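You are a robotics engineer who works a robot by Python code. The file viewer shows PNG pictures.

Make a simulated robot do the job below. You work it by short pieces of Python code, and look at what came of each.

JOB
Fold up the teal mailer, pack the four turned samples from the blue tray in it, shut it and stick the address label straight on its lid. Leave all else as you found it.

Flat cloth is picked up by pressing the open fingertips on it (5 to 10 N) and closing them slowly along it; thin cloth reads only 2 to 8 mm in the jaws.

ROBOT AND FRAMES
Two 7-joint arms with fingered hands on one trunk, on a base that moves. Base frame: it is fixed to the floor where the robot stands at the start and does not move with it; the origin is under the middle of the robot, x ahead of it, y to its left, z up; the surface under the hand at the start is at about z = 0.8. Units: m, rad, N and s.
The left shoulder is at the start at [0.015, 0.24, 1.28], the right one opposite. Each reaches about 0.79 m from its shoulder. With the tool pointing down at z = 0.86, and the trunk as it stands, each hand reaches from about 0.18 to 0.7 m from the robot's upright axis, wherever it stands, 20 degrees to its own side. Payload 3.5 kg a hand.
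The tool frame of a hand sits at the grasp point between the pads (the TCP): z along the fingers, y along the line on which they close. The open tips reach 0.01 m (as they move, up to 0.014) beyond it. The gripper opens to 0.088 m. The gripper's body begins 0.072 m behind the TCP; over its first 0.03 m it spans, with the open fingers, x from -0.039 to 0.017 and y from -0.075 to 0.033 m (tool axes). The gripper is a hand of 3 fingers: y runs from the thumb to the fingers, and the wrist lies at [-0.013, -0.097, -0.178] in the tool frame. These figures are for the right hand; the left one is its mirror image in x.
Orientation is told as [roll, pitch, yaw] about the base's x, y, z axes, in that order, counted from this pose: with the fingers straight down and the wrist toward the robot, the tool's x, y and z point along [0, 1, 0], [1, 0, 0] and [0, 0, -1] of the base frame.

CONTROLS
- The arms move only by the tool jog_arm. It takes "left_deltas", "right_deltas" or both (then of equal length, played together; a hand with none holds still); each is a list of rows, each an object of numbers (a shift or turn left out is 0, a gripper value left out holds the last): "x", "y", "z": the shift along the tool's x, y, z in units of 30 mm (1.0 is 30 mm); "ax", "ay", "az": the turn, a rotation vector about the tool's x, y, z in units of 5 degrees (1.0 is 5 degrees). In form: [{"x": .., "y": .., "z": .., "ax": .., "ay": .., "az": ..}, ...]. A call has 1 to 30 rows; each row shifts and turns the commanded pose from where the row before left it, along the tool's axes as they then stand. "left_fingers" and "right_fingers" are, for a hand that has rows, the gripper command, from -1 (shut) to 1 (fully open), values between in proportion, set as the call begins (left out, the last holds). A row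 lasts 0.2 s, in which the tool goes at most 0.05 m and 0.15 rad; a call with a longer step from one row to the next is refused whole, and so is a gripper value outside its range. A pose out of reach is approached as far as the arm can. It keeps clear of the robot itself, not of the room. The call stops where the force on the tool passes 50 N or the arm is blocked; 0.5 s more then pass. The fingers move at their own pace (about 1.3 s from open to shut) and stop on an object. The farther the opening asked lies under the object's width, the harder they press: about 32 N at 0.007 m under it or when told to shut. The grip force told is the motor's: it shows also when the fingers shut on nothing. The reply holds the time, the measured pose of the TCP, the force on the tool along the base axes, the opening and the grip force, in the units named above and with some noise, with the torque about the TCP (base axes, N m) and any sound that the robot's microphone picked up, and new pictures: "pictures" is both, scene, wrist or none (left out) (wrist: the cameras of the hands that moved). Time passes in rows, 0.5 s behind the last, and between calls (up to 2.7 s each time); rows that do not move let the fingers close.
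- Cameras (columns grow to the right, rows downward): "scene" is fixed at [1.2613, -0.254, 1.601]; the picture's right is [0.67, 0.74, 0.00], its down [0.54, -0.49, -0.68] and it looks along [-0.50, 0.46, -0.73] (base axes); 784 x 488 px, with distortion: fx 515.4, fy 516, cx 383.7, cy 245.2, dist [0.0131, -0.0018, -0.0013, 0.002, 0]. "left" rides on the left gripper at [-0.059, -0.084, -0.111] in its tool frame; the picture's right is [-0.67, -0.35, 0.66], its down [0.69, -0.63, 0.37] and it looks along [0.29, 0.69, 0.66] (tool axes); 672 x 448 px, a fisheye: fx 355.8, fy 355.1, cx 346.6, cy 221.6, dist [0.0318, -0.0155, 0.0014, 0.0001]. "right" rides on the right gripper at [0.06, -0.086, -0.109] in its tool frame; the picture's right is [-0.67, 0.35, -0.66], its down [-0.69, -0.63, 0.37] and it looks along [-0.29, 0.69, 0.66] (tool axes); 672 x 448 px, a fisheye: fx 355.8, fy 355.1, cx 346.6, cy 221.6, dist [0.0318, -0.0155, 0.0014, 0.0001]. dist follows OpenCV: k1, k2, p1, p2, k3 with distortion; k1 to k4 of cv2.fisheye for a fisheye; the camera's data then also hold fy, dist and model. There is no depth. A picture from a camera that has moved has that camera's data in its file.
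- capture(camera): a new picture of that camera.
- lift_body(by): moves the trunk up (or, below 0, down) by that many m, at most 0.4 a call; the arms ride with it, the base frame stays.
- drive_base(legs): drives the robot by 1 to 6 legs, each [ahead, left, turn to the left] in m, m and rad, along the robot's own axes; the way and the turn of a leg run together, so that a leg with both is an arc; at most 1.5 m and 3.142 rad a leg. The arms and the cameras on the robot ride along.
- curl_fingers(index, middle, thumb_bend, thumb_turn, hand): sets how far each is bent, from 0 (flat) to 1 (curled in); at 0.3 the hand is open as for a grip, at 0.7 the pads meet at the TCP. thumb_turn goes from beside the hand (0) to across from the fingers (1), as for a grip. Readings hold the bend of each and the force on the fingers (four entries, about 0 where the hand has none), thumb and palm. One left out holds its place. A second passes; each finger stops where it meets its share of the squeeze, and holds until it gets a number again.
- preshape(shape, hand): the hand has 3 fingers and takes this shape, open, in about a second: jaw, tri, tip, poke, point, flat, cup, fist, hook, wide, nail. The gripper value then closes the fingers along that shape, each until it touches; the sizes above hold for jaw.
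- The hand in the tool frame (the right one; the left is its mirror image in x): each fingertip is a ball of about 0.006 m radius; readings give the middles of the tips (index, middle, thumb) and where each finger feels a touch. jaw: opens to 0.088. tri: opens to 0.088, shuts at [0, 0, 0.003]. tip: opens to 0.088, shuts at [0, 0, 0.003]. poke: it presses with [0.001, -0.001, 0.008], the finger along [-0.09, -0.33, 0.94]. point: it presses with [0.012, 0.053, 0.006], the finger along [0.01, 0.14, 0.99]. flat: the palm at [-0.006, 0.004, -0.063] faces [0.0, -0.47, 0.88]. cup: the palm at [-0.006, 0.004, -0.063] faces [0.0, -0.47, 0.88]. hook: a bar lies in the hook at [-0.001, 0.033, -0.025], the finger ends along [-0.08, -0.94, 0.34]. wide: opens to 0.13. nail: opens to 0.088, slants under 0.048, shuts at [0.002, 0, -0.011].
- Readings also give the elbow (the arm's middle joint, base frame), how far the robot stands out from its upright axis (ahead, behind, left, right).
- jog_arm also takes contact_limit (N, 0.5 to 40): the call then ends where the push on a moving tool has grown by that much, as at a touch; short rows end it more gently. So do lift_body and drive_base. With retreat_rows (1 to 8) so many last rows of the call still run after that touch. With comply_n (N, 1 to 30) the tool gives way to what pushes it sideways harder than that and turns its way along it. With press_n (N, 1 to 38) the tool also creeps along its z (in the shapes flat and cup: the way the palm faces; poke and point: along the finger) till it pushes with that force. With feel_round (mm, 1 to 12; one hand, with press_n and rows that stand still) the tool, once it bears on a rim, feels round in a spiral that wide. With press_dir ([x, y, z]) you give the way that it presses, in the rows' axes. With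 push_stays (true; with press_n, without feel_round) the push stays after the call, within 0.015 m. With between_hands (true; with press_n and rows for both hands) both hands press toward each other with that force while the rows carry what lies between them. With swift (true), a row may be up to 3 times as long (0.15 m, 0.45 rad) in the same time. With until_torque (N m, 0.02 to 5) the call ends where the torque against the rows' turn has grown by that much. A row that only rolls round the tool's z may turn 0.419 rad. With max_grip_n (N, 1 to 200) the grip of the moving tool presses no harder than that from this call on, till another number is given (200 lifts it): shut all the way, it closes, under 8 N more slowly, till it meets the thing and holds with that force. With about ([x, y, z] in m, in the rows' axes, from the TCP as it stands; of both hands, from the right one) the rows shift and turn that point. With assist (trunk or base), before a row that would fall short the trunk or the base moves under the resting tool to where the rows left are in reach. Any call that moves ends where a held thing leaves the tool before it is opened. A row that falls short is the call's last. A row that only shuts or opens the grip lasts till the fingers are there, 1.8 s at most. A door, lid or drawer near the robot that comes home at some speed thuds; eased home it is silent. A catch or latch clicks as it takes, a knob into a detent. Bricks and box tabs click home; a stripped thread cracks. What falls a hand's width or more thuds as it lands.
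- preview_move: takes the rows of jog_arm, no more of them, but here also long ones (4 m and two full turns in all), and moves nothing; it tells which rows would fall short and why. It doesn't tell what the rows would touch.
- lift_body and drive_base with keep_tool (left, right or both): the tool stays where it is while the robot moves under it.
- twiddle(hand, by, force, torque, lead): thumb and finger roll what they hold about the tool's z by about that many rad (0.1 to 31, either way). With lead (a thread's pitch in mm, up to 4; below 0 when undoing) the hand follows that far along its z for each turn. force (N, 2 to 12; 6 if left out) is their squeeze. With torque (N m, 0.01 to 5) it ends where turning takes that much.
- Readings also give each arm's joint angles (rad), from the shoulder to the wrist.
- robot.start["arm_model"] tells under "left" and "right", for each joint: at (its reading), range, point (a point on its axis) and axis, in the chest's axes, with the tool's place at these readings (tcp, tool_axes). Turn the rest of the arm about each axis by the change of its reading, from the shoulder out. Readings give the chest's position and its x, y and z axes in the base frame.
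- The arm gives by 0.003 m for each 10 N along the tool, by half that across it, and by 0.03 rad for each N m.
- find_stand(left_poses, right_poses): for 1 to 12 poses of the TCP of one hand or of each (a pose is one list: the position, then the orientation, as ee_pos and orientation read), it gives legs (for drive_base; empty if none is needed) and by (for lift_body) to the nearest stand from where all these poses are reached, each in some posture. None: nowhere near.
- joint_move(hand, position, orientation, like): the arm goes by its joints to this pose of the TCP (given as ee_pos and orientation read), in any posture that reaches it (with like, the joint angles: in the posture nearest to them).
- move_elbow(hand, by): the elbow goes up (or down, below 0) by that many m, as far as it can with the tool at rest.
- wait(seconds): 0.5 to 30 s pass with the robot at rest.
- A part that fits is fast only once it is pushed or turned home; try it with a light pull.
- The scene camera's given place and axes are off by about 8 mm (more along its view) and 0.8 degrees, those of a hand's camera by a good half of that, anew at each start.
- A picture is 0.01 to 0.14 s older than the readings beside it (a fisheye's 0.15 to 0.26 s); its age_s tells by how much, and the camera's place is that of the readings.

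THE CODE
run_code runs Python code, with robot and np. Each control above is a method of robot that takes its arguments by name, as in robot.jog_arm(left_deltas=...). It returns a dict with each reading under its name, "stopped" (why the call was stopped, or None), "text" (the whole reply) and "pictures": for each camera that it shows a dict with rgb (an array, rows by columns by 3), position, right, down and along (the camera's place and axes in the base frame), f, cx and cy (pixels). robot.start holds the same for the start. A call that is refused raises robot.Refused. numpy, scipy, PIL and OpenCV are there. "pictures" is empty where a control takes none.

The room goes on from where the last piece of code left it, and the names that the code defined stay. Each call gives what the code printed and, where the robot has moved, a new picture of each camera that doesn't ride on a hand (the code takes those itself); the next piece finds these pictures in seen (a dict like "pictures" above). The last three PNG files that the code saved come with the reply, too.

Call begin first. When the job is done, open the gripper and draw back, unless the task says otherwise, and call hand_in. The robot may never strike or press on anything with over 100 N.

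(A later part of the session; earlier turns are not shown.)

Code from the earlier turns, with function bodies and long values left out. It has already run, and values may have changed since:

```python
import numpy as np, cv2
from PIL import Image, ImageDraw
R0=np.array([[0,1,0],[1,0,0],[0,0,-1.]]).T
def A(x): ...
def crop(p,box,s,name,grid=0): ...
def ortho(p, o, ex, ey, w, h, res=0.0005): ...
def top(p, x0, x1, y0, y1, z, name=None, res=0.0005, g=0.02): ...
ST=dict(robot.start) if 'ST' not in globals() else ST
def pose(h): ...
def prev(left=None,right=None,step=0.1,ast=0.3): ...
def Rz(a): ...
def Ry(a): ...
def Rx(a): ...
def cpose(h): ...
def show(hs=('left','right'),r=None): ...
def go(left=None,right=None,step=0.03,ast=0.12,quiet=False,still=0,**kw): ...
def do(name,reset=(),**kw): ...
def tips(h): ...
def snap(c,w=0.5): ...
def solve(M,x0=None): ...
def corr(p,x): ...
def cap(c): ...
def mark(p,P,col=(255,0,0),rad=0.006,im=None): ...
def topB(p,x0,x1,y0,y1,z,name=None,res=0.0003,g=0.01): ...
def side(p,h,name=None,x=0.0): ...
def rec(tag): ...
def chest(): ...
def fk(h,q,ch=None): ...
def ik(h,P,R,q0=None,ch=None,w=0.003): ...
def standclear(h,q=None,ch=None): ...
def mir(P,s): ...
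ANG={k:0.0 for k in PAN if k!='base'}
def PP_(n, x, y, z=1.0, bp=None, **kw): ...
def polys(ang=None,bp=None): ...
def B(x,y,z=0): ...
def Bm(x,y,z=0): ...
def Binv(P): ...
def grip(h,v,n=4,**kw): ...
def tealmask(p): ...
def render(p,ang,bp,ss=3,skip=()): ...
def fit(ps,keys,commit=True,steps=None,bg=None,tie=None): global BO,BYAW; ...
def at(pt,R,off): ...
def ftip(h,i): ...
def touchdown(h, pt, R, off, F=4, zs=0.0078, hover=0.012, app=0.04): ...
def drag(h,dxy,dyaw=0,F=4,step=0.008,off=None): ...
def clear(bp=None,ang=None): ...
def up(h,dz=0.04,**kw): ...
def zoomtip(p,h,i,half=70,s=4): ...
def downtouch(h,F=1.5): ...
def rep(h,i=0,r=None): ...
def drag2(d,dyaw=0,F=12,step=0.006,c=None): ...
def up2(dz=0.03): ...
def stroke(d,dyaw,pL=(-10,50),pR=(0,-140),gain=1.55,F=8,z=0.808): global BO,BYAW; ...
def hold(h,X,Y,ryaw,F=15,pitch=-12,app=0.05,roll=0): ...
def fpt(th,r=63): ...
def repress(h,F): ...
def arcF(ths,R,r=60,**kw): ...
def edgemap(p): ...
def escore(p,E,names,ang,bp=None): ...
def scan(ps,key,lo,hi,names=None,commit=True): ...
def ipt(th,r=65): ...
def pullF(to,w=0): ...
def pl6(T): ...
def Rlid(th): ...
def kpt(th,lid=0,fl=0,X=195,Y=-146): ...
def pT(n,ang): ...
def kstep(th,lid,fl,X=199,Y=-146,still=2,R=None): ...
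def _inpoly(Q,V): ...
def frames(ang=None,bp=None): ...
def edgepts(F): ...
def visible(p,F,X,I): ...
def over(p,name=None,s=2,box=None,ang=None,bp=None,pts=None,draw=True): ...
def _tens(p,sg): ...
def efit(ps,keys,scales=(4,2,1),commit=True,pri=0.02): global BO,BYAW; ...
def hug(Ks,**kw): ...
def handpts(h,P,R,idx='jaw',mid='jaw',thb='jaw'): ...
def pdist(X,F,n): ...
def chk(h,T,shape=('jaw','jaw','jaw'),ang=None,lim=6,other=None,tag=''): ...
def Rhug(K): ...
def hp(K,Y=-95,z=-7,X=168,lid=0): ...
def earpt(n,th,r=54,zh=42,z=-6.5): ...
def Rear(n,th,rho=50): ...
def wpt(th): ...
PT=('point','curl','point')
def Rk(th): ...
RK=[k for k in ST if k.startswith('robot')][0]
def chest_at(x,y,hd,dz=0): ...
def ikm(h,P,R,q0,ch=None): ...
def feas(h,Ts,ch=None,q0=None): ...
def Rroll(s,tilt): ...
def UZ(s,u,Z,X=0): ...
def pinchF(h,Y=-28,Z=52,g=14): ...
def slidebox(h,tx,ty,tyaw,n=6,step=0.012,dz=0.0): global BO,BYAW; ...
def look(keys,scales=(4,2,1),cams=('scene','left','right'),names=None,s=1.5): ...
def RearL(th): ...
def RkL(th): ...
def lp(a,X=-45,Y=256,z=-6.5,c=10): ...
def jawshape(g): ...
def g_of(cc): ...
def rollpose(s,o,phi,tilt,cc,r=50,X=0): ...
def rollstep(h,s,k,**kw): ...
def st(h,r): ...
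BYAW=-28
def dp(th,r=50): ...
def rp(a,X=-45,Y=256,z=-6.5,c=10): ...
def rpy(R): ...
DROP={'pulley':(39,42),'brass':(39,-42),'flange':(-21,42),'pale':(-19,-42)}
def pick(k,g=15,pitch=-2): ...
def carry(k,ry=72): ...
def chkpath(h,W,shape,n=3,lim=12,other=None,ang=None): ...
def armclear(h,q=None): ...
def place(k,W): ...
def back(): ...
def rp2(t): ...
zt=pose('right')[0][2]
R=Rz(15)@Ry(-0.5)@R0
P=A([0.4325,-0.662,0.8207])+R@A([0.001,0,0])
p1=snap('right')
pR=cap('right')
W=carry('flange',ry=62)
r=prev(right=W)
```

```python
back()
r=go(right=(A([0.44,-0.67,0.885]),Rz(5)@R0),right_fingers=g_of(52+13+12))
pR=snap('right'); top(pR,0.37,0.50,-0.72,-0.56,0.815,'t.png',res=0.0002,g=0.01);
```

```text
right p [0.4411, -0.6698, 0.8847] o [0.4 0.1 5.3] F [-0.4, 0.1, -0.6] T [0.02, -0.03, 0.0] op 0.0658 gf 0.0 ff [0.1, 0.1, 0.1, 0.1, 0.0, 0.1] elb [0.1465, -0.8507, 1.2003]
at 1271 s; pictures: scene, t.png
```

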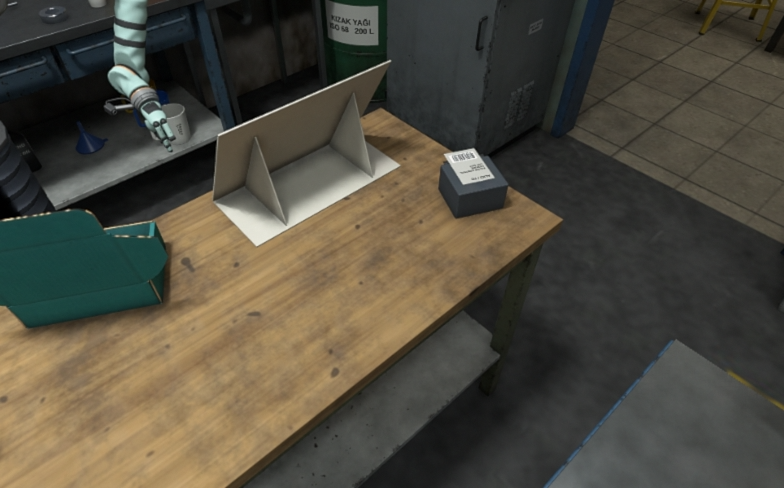

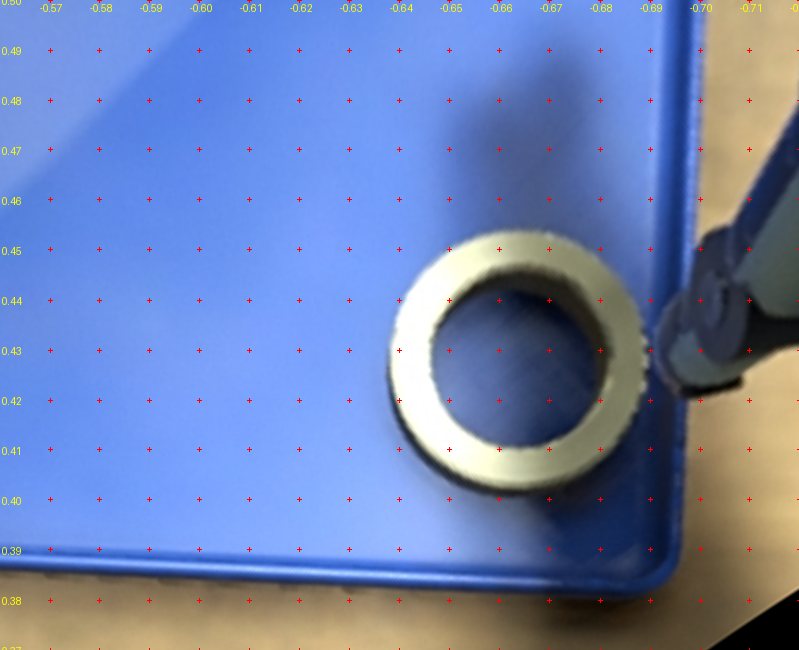

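```python
R=Rz(-12)@Ry(-0.8)@R0; P=A([0.429,-0.664,0.8145])+R@A([0.001,0,0])
r=go(right=(P+[0,0,0.02],R),right_fingers=g_of(52+13+8),step=0.02,still=2,quiet=True); print(tips('right').round(4).tolist())
r=go(right=(P,R),step=0.002,contact_limit=2.0,still=1); print(tips('right').round(4).tolist())
r=go(right=cpose('right'),still=7,right_fingers=-1,max_grip_n=15); print('shut',tips('right').round(4).tolist(),r.get('right_touch'),ST['right_fingertips'])
r=up('right',0.012,step=0.003,still=3); print(r.get('right_mean force'),r.get('right_touch'),ST['right_fingertips'])
p1=snap('right'); r=do('wait',seconds=3); show('right'); print(r.get('right_mean force'),r.get('right_touch'),ST['right_fingertips'])
pR=cap('right')
Image.fromarray(np.concatenate([np.array(crop(p,(220,190,410,410),3,None,grid=20)) for p in (p1,pR)],1)).save('r.png')
DROP['pale']=(-19,-42); W=carry('pale',ry=60); chkpath('right',W,jawshape(0.2)); r=prev(right=W)
```

```text
[[0.4673, -0.6658, 0.8302], [0.4644, -0.6799, 0.8297], [0.3941, -0.6549, 0.831]]
  >> stopped in row 11 (right hand): the force on the tool changed by as much as was asked; the commanded pose now lies on the row's line, as far along as the tool got
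right p [0.4295, -0.6629, 0.8132] o [  0.1  -0.5 -11.9] F [-0.5, 0.8, 1.1] T [-0.02, 0.01, 0.02] op 0.063 gf 0.0 ff [0.0, 0.5, 0.0, 0.0, 1.4, 0.0] elb [0.1526, -0.8287, 1.1388]
[[0.466, -0.6656, 0.8095], [0.4628, -0.6809, 0.8103], [0.3928, -0.6548, 0.8105]]
right p [0.4296, -0.6632, 0.8133] o [  0.1  -0.5 -11.9] F [-0.6, -0.2, 0.4] T [0.01, 0.08, 0.04] op 0.0437 gf 15.1 ff [9.5, 5.6, 0.1, 0.1, 16.5, 0.0] elb [0.1526, -0.8287, 1.1388]
shut [[0.4578, -0.6642, 0.8094], [0.456, -0.6783, 0.8101], [0.4006, -0.6568, 0.8104]] [[0.0034, 0.0243, 0.0032], [-0.0089, 0.0254, 0.0027], [-0.0002, -0.0268, 0.003]] [[0.0048, 0.0278, 0.0042], [-0.0093, 0.0289, 0.0034], [0.0003, -0.0297, 0.0026]]
right p [0.4297, -0.6636, 0.8262] o [  0.1  -0.6 -11.9] F [-0.1, -0.1, 0.0] T [-0.01, -0.01, 0.01] op 0.0437 gf 14.8 ff [9.6, 5.6, 0.0, 0.1, 15.0, 0.0] elb [0.1531, -0.8291, 1.1492]
[0.07, -0.48, -0.13] [[0.0044, 0.0254, 0.0021], [-0.0087, 0.0251, 0.0029], [-0.0004, -0.0263, 0.002]] [[0.0048, 0.0278, 0.0042], [-0.0097, 0.0288, 0.0032], [0.0003, -0.0297, 0.0026]]
right p [0.4297, -0.6635, 0.8261] o [  0.1  -0.6 -11.9] F [-0.1, 0.8, -0.3] T [0.0, 0.0, -0.04] op 0.0437 gf 15.0 ff [9.6, 5.6, 0.1, 0.0, 15.1, 0.0] elb [0.1531, -0.8291, 1.1492]
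[-0.01, 0.02, -0.15] [[0.0037, 0.0246, 0.0028], [-0.0092, 0.0247, 0.0023], [0.0005, -0.0261, 0.0026]] [[0.0048, 0.0278, 0.0042], [-0.0097, 0.0288, 0.0032], [0.0003, -0.0297, 0.0026]]
{}
every row is in reach
right fingertips at the last pose, as now bent (base frame): [[0.379, -0.244, 0.821], [0.387, -0.257, 0.822], [0.332, -0.278, 0.821]]
at 1282 s; pictures: scene, r.png
```

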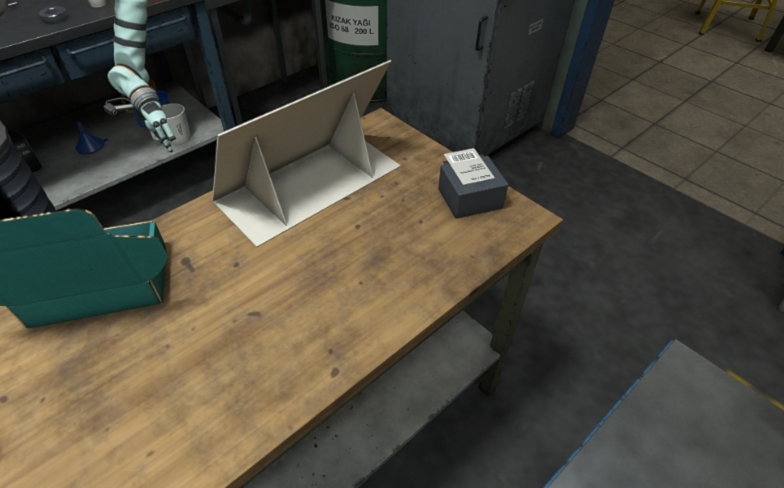

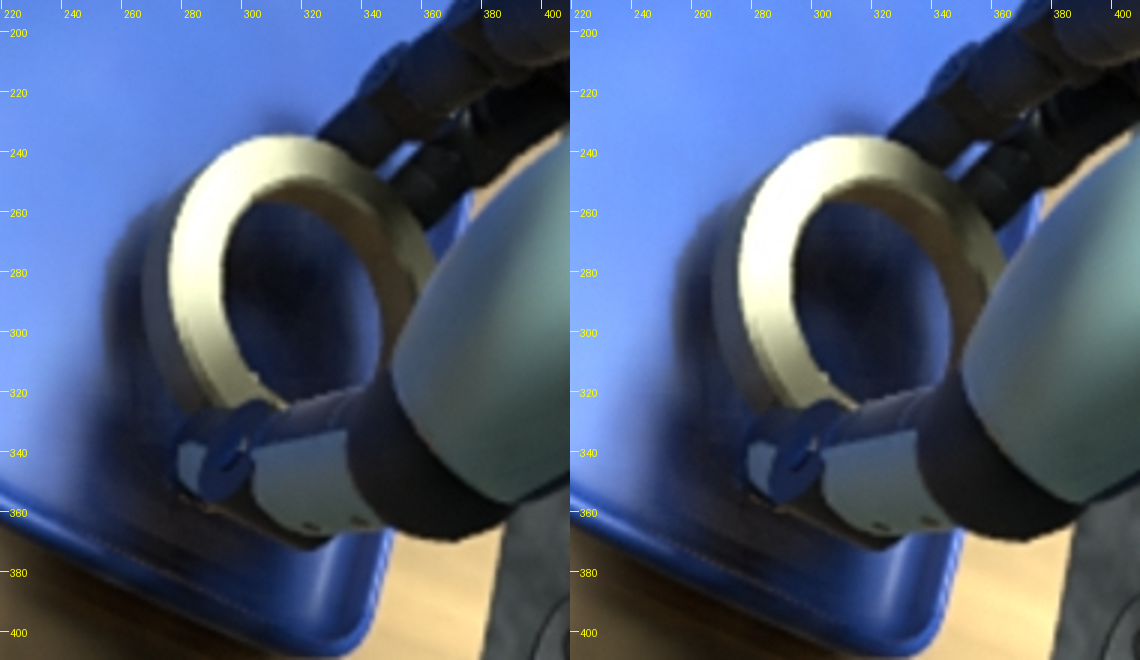

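```python
place('pale',W)
r=go(right=(Bm(-15,-40,135),Rz(BYAW+45)@Ry(8)@R0),step=0.02)
ps=look(['x','y','yaw','K','lid','dR','dL','tuck'],scales=(2,1),cams=('scene','right'),s=2)
Image.fromarray(ortho(ps['right'],Bm(85,125,10),-Rz(BYAW)[:,1],-Rz(BYAW)[:,0],0.25,0.17,0.0003)).save('t.png')
```

```text
0 ('dR', 188) 0.0437 | 1 ('dR', 127) 0.0432 | 2 ('dR', 108) 0.0432 | 3 ('dR', 62) 0.0432 | 4 ('dR', 95) 0.0432 | 5 ('iR', 67) 0.0432 | 6 ('iR', 30) 0.0432 |   >> stopped in row 7 (right hand): the force on the tool changed by as much as was asked; the commanded pose now lies on the row's line, as far along as the tool got
right p [0.3574, -0.2629, 0.814] o [-0.2 -2.  31.2] F [0.3, -0.5, 0.3] T [0.0, 0.04, 0.0] op 0.043 gf 15.0 ff [9.8, 6.0, 0.1, 0.0, 15.2, 0.0] elb [0.2241, -0.5946, 1.0837]
[[ -9.1924 -15.6093  10.761 ]
 [  3.9215 -21.3035  11.4627]
 [-34.5119 -67.237   11.3666]]
right p [0.3563, -0.264, 0.8639] o [-0.2 -2.  31.2] F [0.5, -0.2, 0.7] T [-0.01, 0.0, -0.02] op 0.0641 gf 0.0 ff [0.1, 0.0, 0.0, 0.0, 0.0, 0.0] elb [0.2348, -0.6072, 1.108]
right p [0.3626, -0.2631, 0.935] o [-0.1  8.  16.6] F [0.1, 0.2, 0.7] T [0.04, 0.05, -0.03] op 0.0639 gf 0.1 ff [0.0, 0.0, 0.1, 0.0, 0.0, 0.0] elb [0.2531, -0.5798, 1.1574]
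efit [ 0.3952 -0.2348] -28.7 {'K': 85.9, 'lid': -4.4, 'dR': 2.4, 'dL': 0.5, 'tuck': 0.3} 1066
at 1301 s; pictures: scene, s.png, r.png, t.png
```

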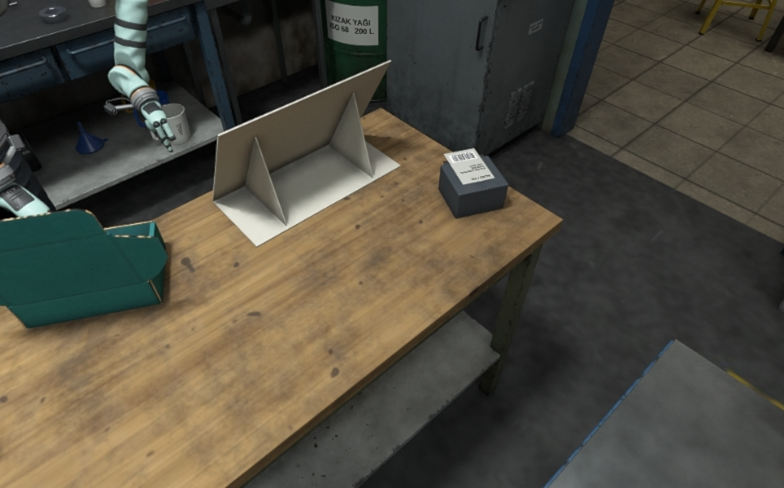

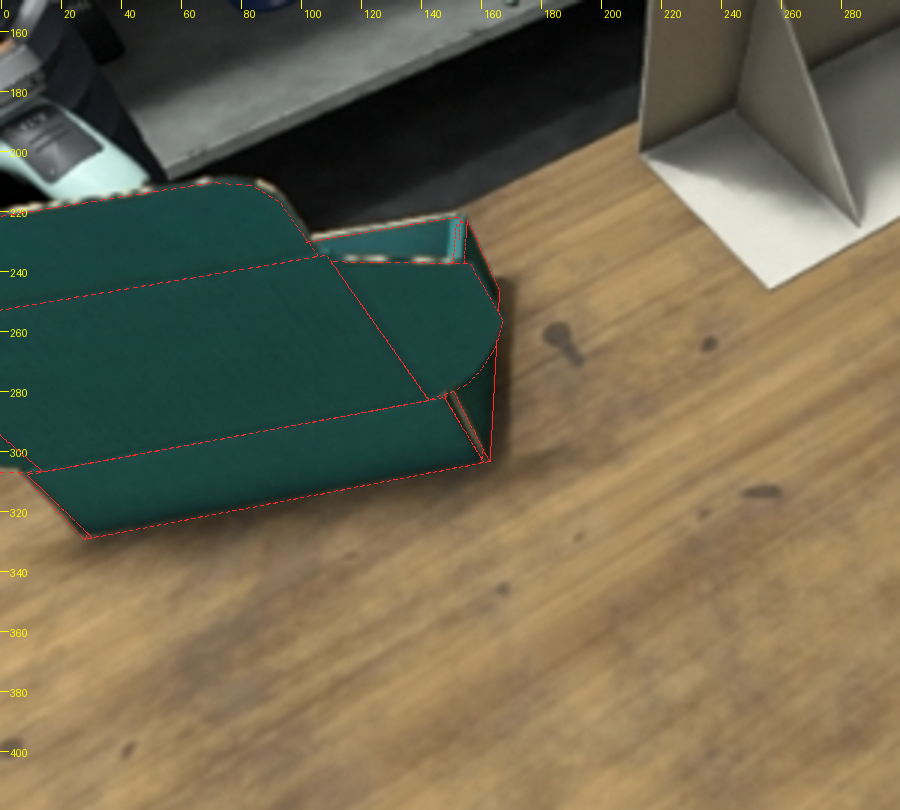

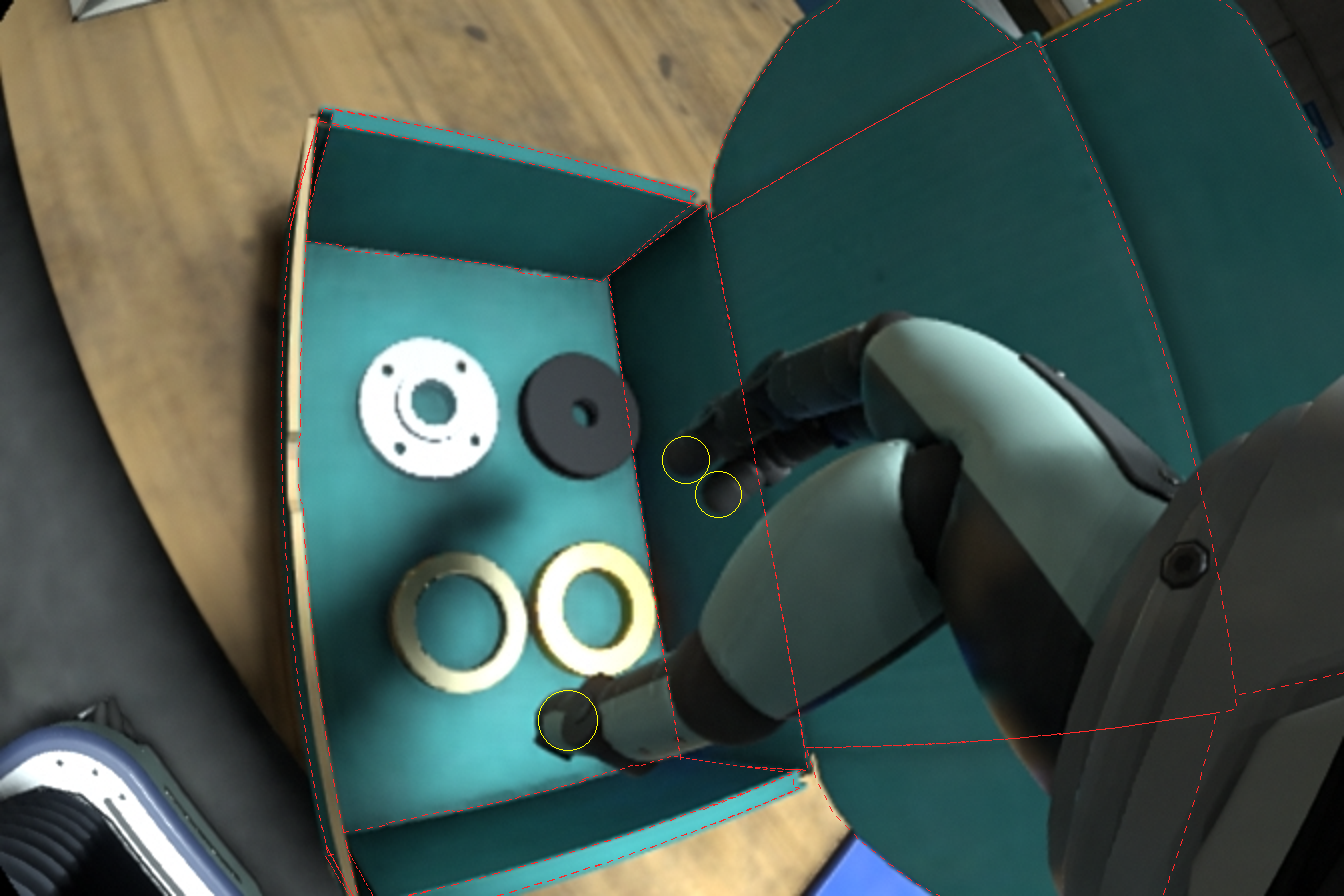

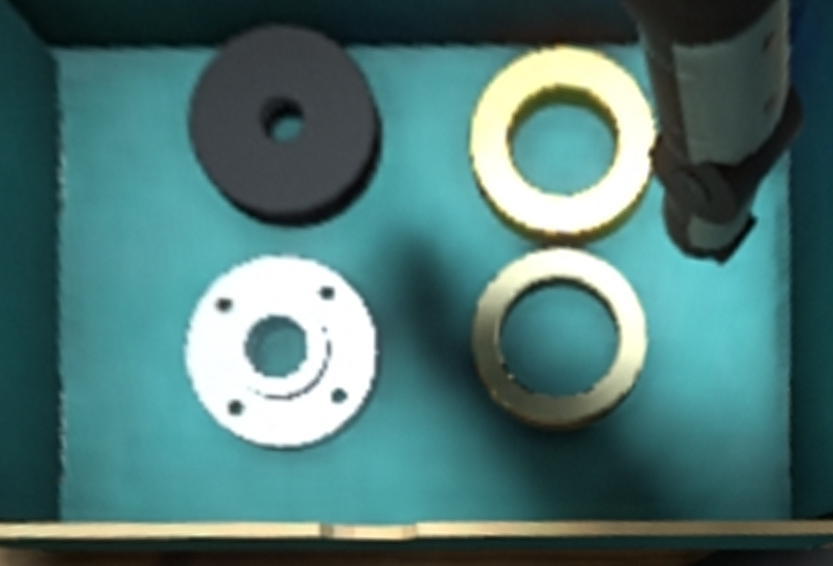

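```python
r=go(right=[(Bm(-30,-120,135),Rz(15)@Ry(-5)@R0),(A([0.32,-0.58,0.93]),Rz(15)@Ry(-15)@R0)],step=0.03)
r=do('drive_base',legs=[[-0.02,0.06,0]]); print(ST[RK]); show()
do('preshape',shape='jaw',hand='left'); grip('left',-0.1,4)
Rp=Rz(BYAW)@R0; Tpu=(PP_('F',-77.5-52,32,1)+[0,0,0.06],Rp)
W=[(A([0.20,0.0,0.92]),Rz(-15)@Ry(-15)@R0),Tpu]
r=prev(left=W); print(ST['left_joint angles'])
```

```text
right p [0.3228, -0.5814, 0.9281] o [  0.3 -15.1  15.3] F [0.4, -0.4, -0.1] T [-0.04, -0.02, -0.05] op 0.0639 gf 0.1 ff [0.0, 0.1, 0.1, 0.0, 0.0, 0.0] elb [0.1123, -0.8728, 1.2101]
[-0.1126, -0.3195, 0.003]
left p [0.0996, 0.1253, 0.8365] o [ -0.2 -25.    0.4] F [-0.9, 0.5, 0.2] T [-0.03, -0.01, -0.01] op 0.0 gf 0.0 ff [0.1, 0.1, 0.1, 0.0, 0.0, 0.0] elb [-0.0857, 0.2236, 1.2305]
right p [0.3023, -0.5192, 0.9284] o [  0.1 -15.1  15.4] F [-0.8, -0.4, -1.0] T [0.0, 0.0, -0.01] op 0.0639 gf 0.1 ff [0.0, 0.0, 0.0, 0.0, 0.0, 0.1] elb [0.0903, -0.814, 1.2057]
every row is in reach
left fingertips at the last pose, as now bent (base frame): [[0.363, -0.188, 0.911], [0.369, -0.176, 0.911], [0.319, -0.158, 0.912]]
[-0.117, 1.698, -1.311, 2.121, -0.974, -1.248, 3.004]
at 1308 s; pictures: scene
```

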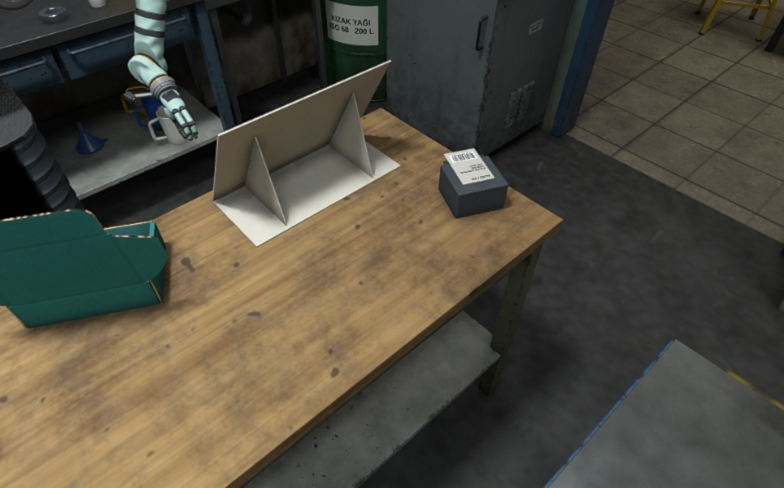

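```python
r=go(left=W,step=0.03); print(ST['left_joint angles'],standclear('left'))
ps=look(['x','y','yaw','F'],scales=(2,1))
pinchF('left',26,Z=48,g=28)
r=slidebox('left',0.44,-0.315,0,n=6)
ps=look(['x','y','yaw','F','K'],scales=(8,4,2,1))
```

```text
left p [0.3426, -0.1714, 0.9144] o [  0.1   0.3 -29. ] F [0.1, 1.0, -0.4] T [0.01, -0.01, -0.01] op 0.0405 gf 0.0 ff [0.0, 0.1, 0.0, 0.0, 0.0, 0.0] elb [0.1438, 0.1351, 1.172]
[1.084, 1.086, -1.332, 2.058, 0.997, -1.035, 1.248] 0.169
efit [ 0.3929 -0.2343] -28.7 {'F': 85.6} 1272
left p [0.3337, -0.1731, 0.8507] o [  0.   -4.6 -29. ] F [1.0, -1.4, 0.4] T [-0.03, 0.03, -0.02] op 0.0013 gf 27.4 ff [15.2, 10.8, 0.0, 0.0, 24.8, 0.0] elb [0.1227, 0.1331, 1.1226]
left p [0.36, -0.2913, 0.851] o [-0.1 -4.6  0. ] F [-1.1, 1.6, -1.2] T [0.02, 0.01, 0.01] op 0.001 gf 27.7 ff [15.6, 8.1, 0.0, 0.1, 24.2, 0.0] elb [0.1626, -0.0024, 1.0415]
efit [ 0.4435 -0.3089] 4.4 {'F': 85.1, 'K': 86.4} 1005
at 1322 s; pictures: scene, s.png, l.png, r.png
```

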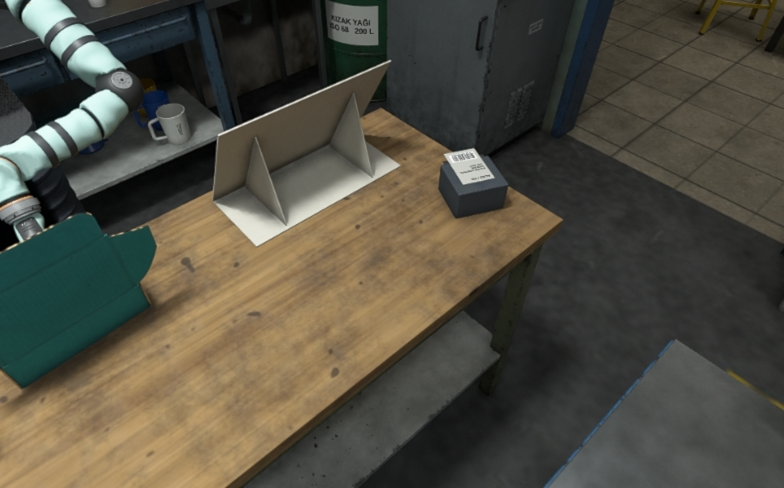

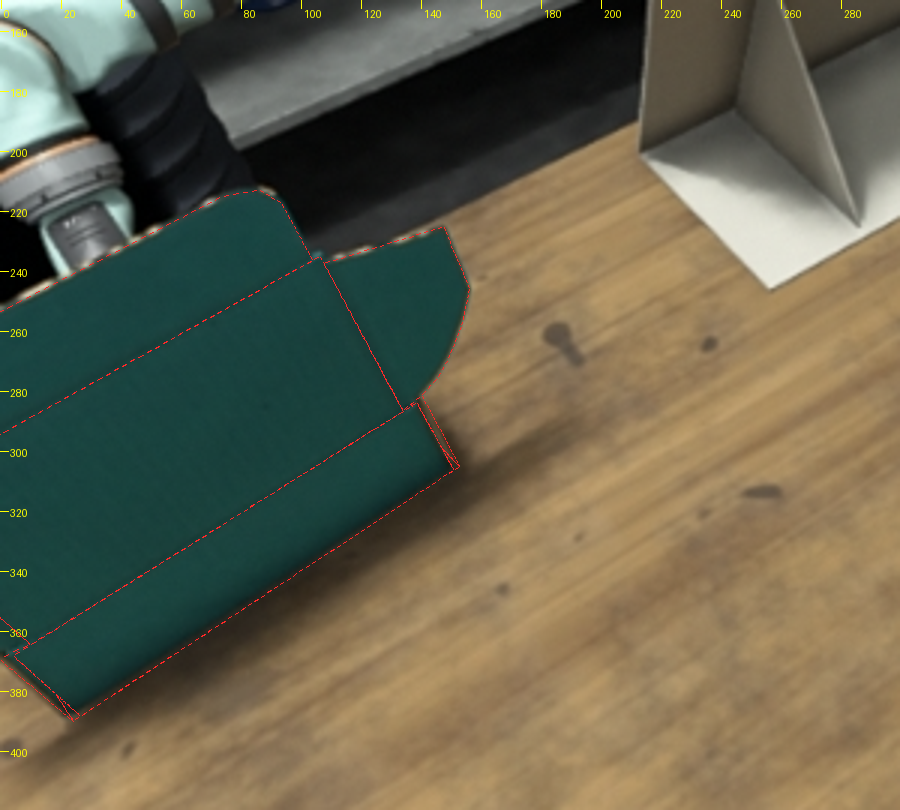

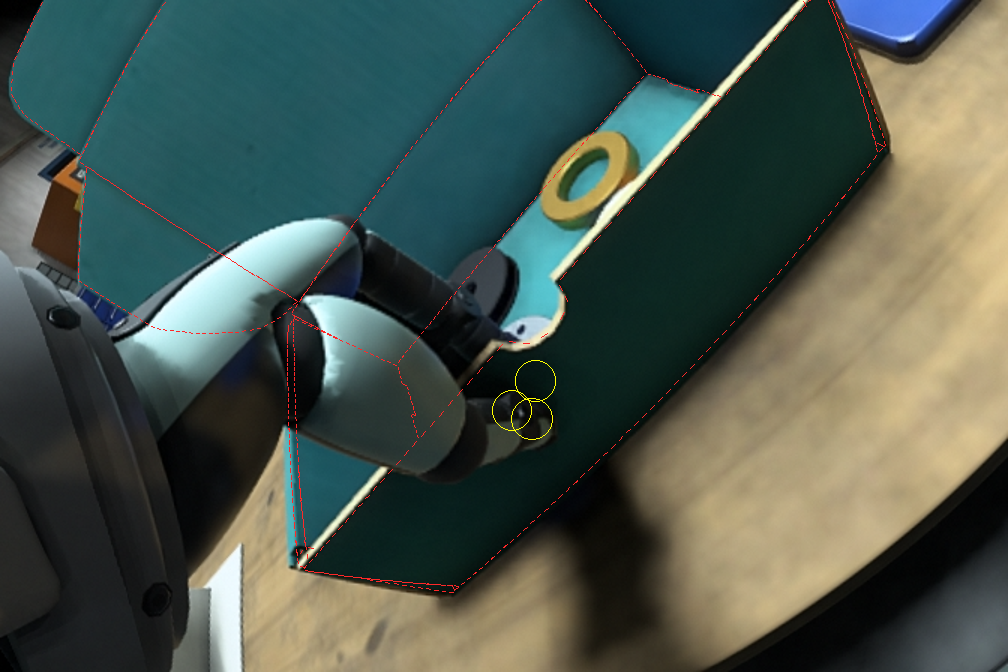

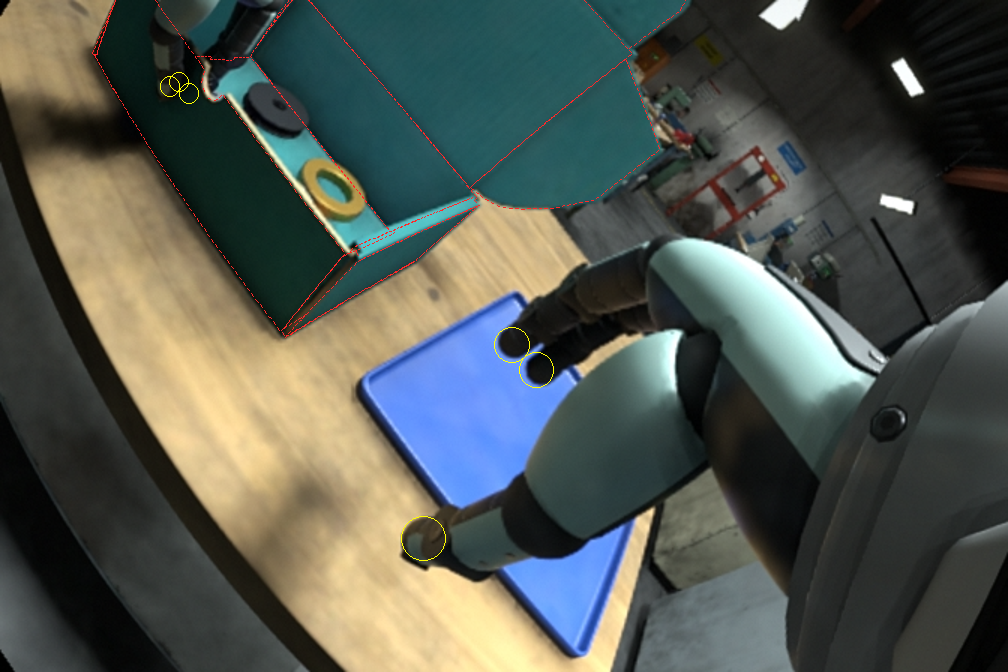

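```python
r=slidebox('left',0.442,-0.309,0.5,n=1)
do('preshape',shape='point',hand='right'); do('wait',seconds=1.0); offi=ftip('right',0)
ps=look(['x','y','yaw','F','K','lid','dR','dL'],scales=(3,2,1))
def fp(n,th,d=49,s=56,z=-6.5,**kw): sg=1 if n=='dL' else -1; return PP_(n,150.5+s,sg*(108+d),z,**{n:th},**kw)
def Rfl(n,th,rho=62): sg=1 if n=='dL' else -1; return Rz(BYAW-sg*np.interp(th,[0,50,100],[22,22,15]))@Rx(-sg*rho)@R0
n='dR'; oth=(pose('left'),jawshape(-1))
T0=at(fp(n,-14),Rfl(n,0),offi); Ta=at(Bm(40,-215,130),Rfl(n,0),offi); Tb=at(Bm(118,-205,128),Rfl(n,0),offi)
chkpath('right',[Ta,Tb,T0],PT,other=oth)
for th in (0,25,50,75,100): chk('right',at(fp(n,th),Rfl(n,th),offi),PT,ang={n:th},other=oth,tag=th,lim=8)
r=prev(right=[Ta,Tb,T0]+[at(fp(n,th),Rfl(n,th),offi) for th in (25,50,75,100)])
```

```text
left p [0.3597, -0.2842, 0.8494] o [ 0.2 -4.5 -3.7] F [1.3, 0.6, 0.1] T [0.02, -0.02, 0.02] op 0.0013 gf 28.1 ff [16.3, 7.9, 0.0, 0.0, 23.9, 0.0] elb [0.1648, 0.0082, 1.0457]
efit [ 0.4421 -0.3056] 2.3 {'F': 86.3, 'K': 85.5, 'lid': -2.8, 'dR': 0.3, 'dL': 0.3} 957
{'thumb3-dR': (3, 2)}
0 {'index1-dR': 8, 'index2-dR': 5, 'thumb3-dR': 7}
25 {'index2-dR': 4}
50 {'index2-dR': 3}
75 {'index2-dR': 1}
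100 {'index2-dR': 0}
right hand would fall short: row 5, 6 (row 5: the arm is stretched; short by 0.055 m and 0.0 rad; another posture of the arm reaches the last pose; with assist the robot looks for a place from which the rows are in reach)
right fingertips at the last pose, as now bent (base frame): [[0.488, -0.412, 0.935], [0.451, -0.479, 0.942], [0.472, -0.437, 0.95]]
at 1326 s; pictures: scene, s.png, l.png, r.png
```

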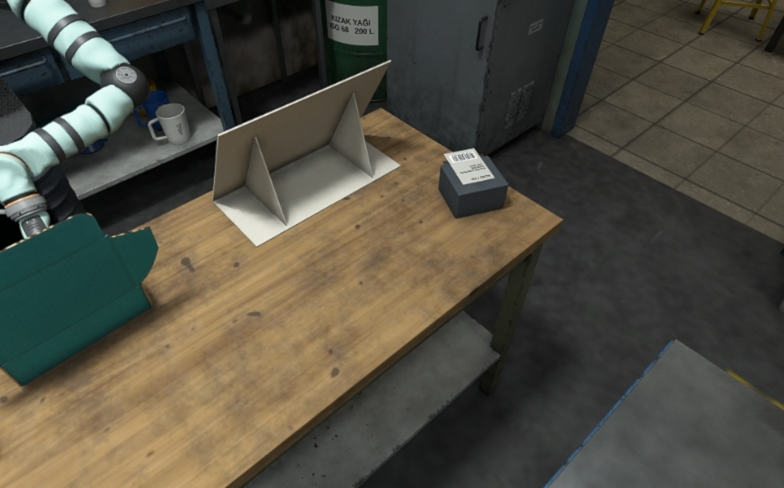

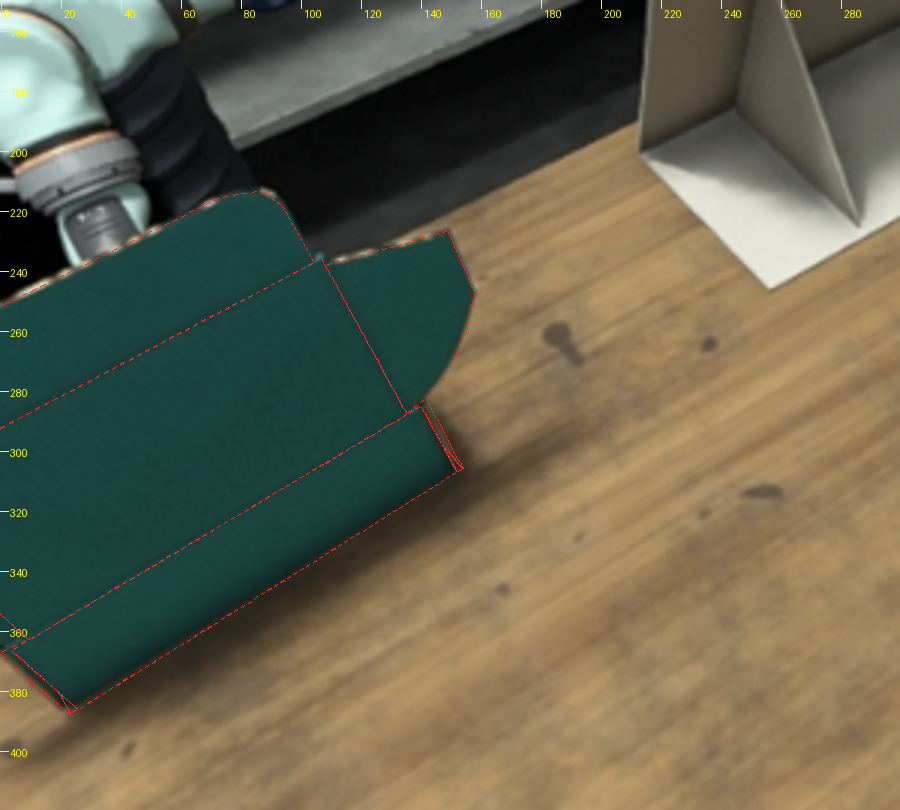

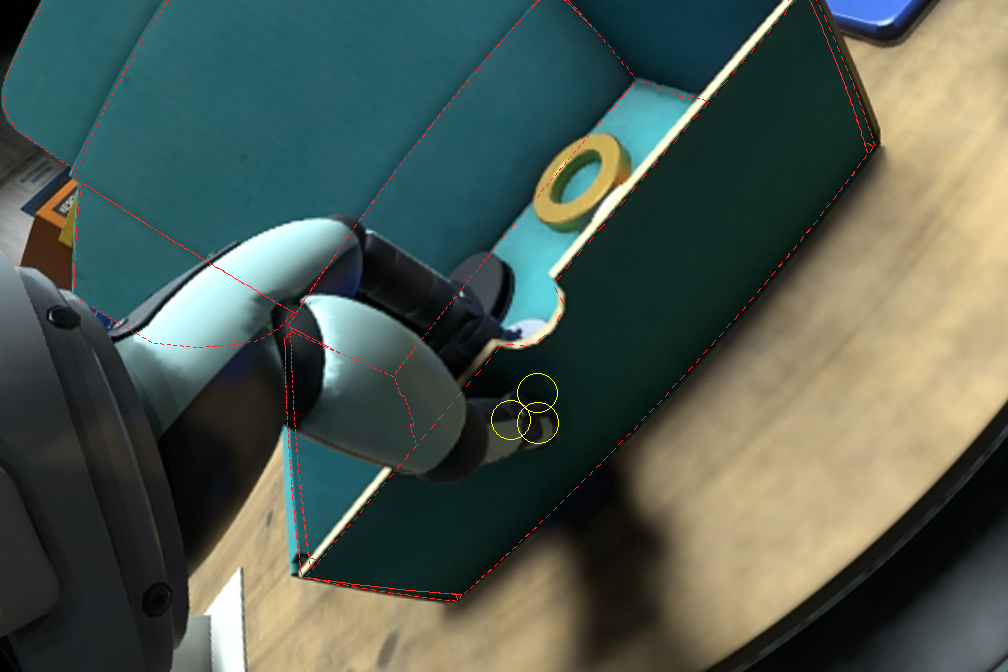

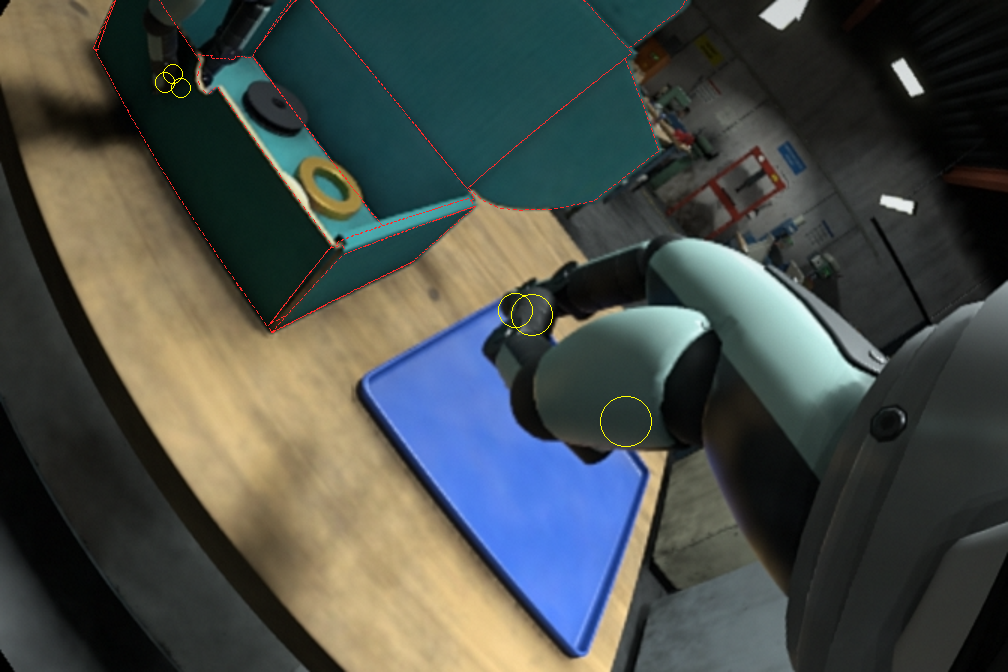

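```python
r=go(right=Ta,step=0.025,quiet=True)
r=do('drive_base',legs=[[0.09,0.01,0]],keep_tool='both'); print(ST[RK]); show(); offi=ftip('right',0); print(offi)
ps=look(['x','y','yaw','F','K','lid','dR'],scales=(2,1))
T0=at(fp(n,-12),Rfl(n,0),offi); Tb=at(Bm(116,-205,128),Rfl(n,0),offi)
r=prev(right=[Tb,T0]+[at(fp(n,th),Rfl(n,th),offi) for th in (25,50,75,100)])
if 'every row' in r['text']:
    r=go(right=[Tb,T0],step=0.02)
    for ths in ((0,10),(20,30),(40,50)):
        r=go(right=[at(fp(n,th),Rfl(n,th),offi) for th in ths],step=0.008,quiet=True); print(ths[-1],end=''); rep('right',0,r)
    ANG.update(dR=38,lid=5,K=89); ps=look(['x','y','yaw','K','lid','dR'],scales=(6,4,2,1))
```

```text
[-0.0182, -0.3086, 0.004]
left p [0.3593, -0.2847, 0.8498] o [ 0.1 -4.6 -3.8] F [0.8, 0.3, 0.3] T [0.01, -0.01, 0.03] op 0.0015 gf 27.1 ff [17.6, 8.1, 0.0, 0.0, 24.5, 0.1] elb [0.221, 0.0225, 1.0108]
right p [0.4475, -0.5458, 0.9211] o [62.1  0.1 24.4] F [0.5, 0.1, -0.3] T [-0.01, -0.03, 0.03] op 0.0002 gf 0.1 ff [0.0, 0.0, 0.1, 0.0, 0.1, 0.0] elb [0.238, -0.7603, 1.2141]
[0.0107 0.049  0.0023]
efit [ 0.4393 -0.3055] 1.7 {'F': 88.9, 'K': 85.8, 'lid': -2.5, 'dR': 4.8} 1200
every row is in reach
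right fingertips at the last pose, as now bent (base frame): [[0.482, -0.412, 0.935], [0.445, -0.478, 0.942], [0.466, -0.437, 0.95]]
right p [0.5095, -0.4841, 0.9166] o [61.9  0.1 23.8] F [-0.6, -0.2, -0.1] T [-0.02, -0.02, -0.01] op 0.0002 gf 0.0 ff [0.1, 0.1, 0.1, 0.0, 0.0, 0.0] elb [0.2773, -0.7101, 1.1949]
10  tip [  89.3 -157.5  130.5] touch rel None F [ 0.3 -0.5 -0.7] ff [0.3, 0.0, 0.0, 0.0, 0.0, 0.1]
30  tip [  77.8 -154.1  133.9] touch rel [-5.7  2.   0. ] F [ 0.2 -1.3 -0.5] ff [1.0, 0.0, 0.0, 0.0, 0.0, 0.0]
50  tip [  60.  -146.3  133.5] touch rel [-3.   2.5  0.8] F [ 1.7 -1.6 -1.3] ff [2.1, 0.2, 0.0, 0.0, 0.0, 0.0]
efit [ 0.4393 -0.306 ] 2.0 {'K': 86.4, 'lid': 0.2, 'dR': 42.8} 1252
at 1339 s; pictures: scene, s.png, l.png, r.png
```

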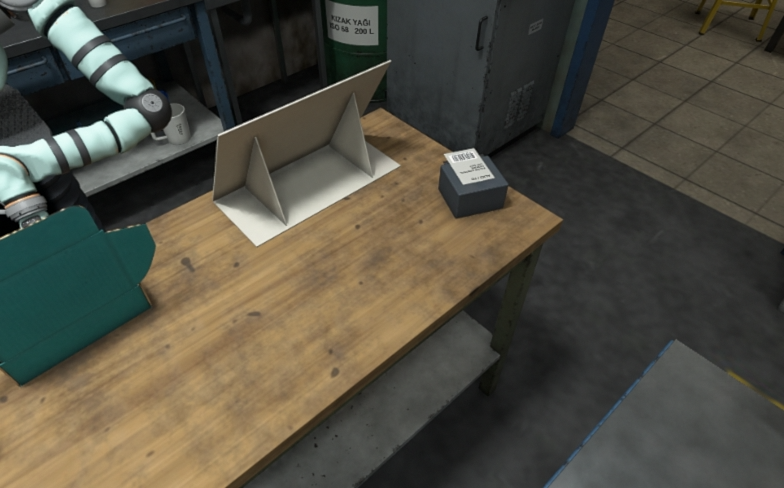

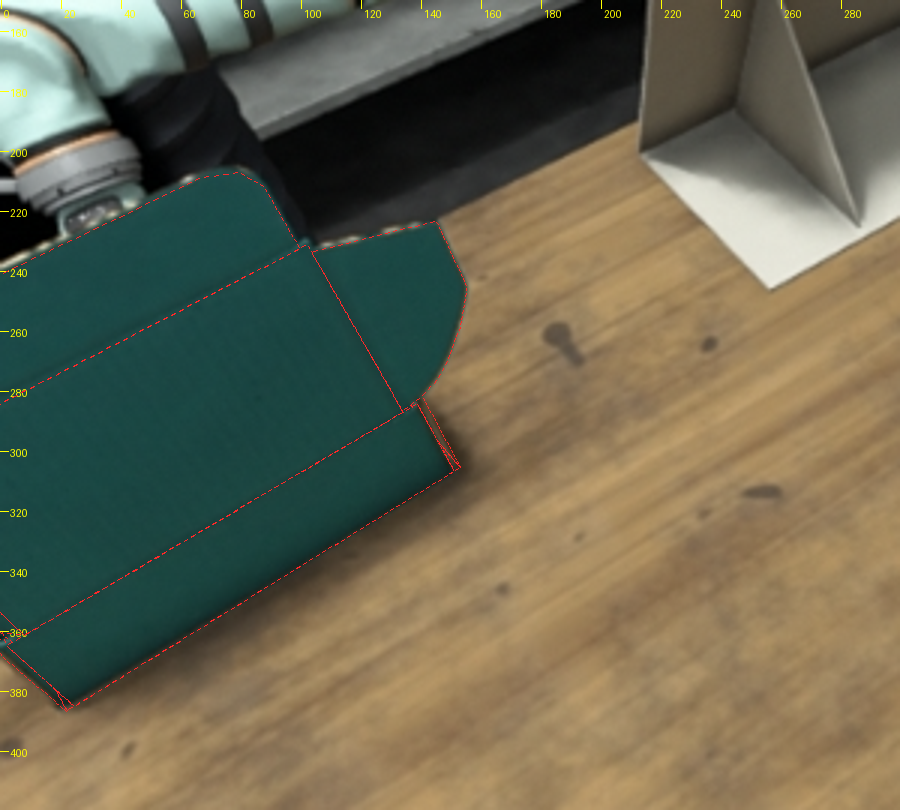

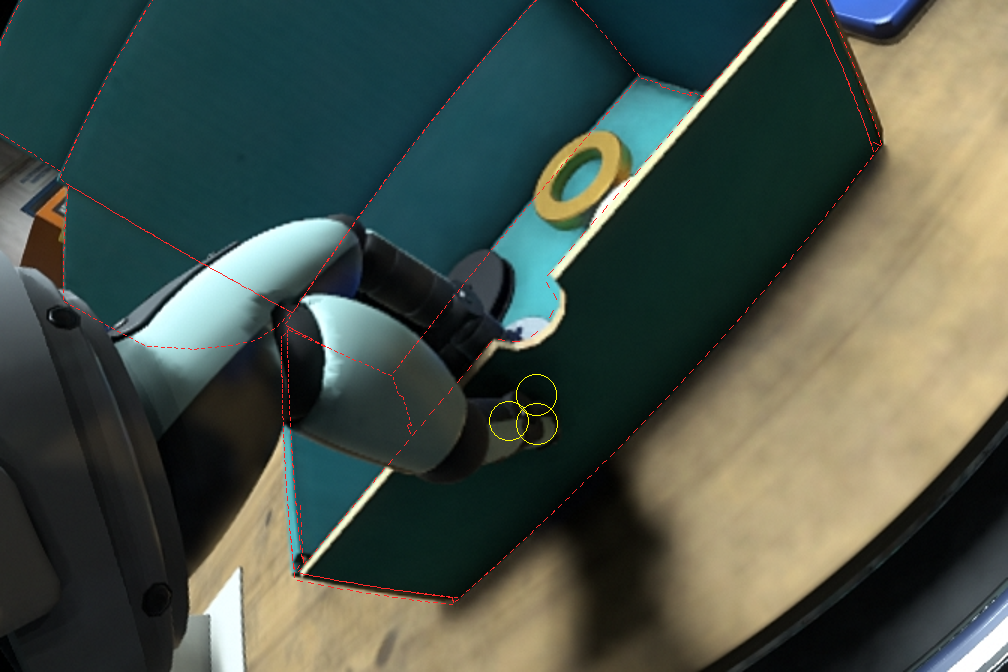

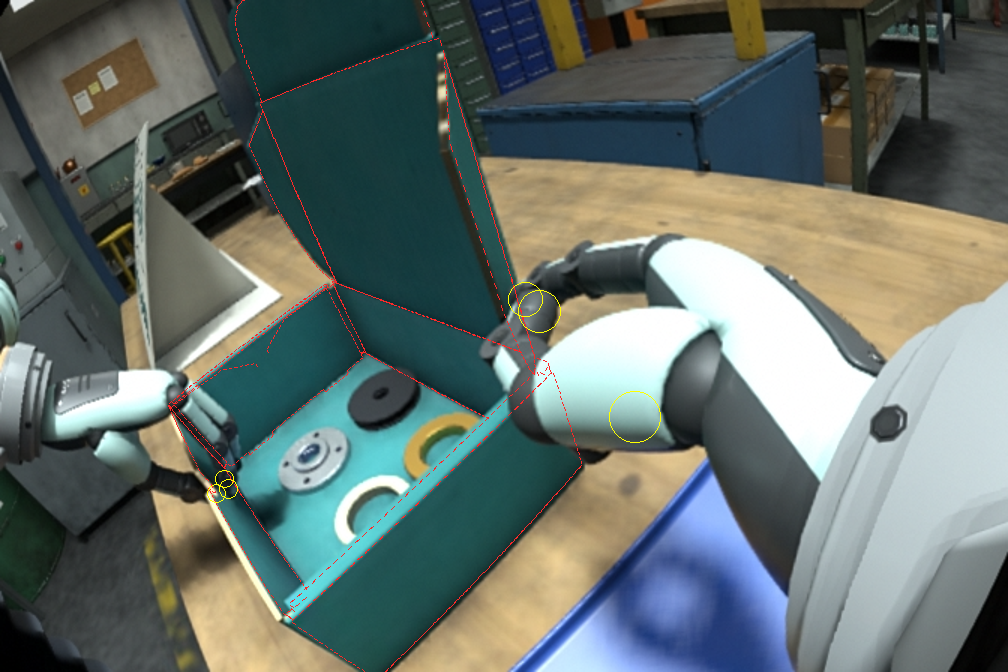

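```python
for ths in ((58,66),(74,82),(90,98)):
    r=go(right=[at(fp(n,th),Rfl(n,th),offi) for th in ths],step=0.008,quiet=True); print(ths[-1],end=''); rep('right',0,r)
ANG.update(dR=95); ps=look(['x','y','yaw','K','lid','dR'],scales=(4,2,1),cams=('scene','right')); ps['right']['x']=1; over(ps['right'],'a.png',s=1.5)
r=go(right=[at(fp(n,80),Rfl(n,80),offi),at(fp(n,55)+Rz(BYAW)@A([-0.01,-0.02,0]),Rfl(n,80),offi)],step=0.012,quiet=True)
ANG.update(dR=63); ps=look(['x','y','yaw','K','lid','dR'],scales=(6,4,2,1),cams=('scene','right'))
```

```text
66  tip [  47.1 -136.7  135.3] touch rel [ 0.5  6.1 -0.2] F [ 2.1 -2.  -1.1] ff [2.8, 0.0, 0.0, 0.0, 0.0, 0.2]
82  tip [  40.4 -125.6  134.3] touch rel [3.8 6.6 1.7] F [ 1.  -2.5 -0.3] ff [2.1, 0.1, 0.0, 0.0, 0.0, 0.0]
98  tip [  36.  -110.6  135.3] touch rel [3.  6.8 1. ] F [-0.1 -2.2  1.2] ff [1.9, 0.1, 0.0, 0.0, 0.0, 0.0]
efit [ 0.439  -0.3054] 2.0 {'K': 86.1, 'lid': 2.4, 'dR': 100.3} 875
efit [ 0.4395 -0.3051] 1.8 {'K': 87.1, 'lid': -2.1, 'dR': 63.6} 952
at 1345 s; pictures: scene, a.png, s.png, r.png
```

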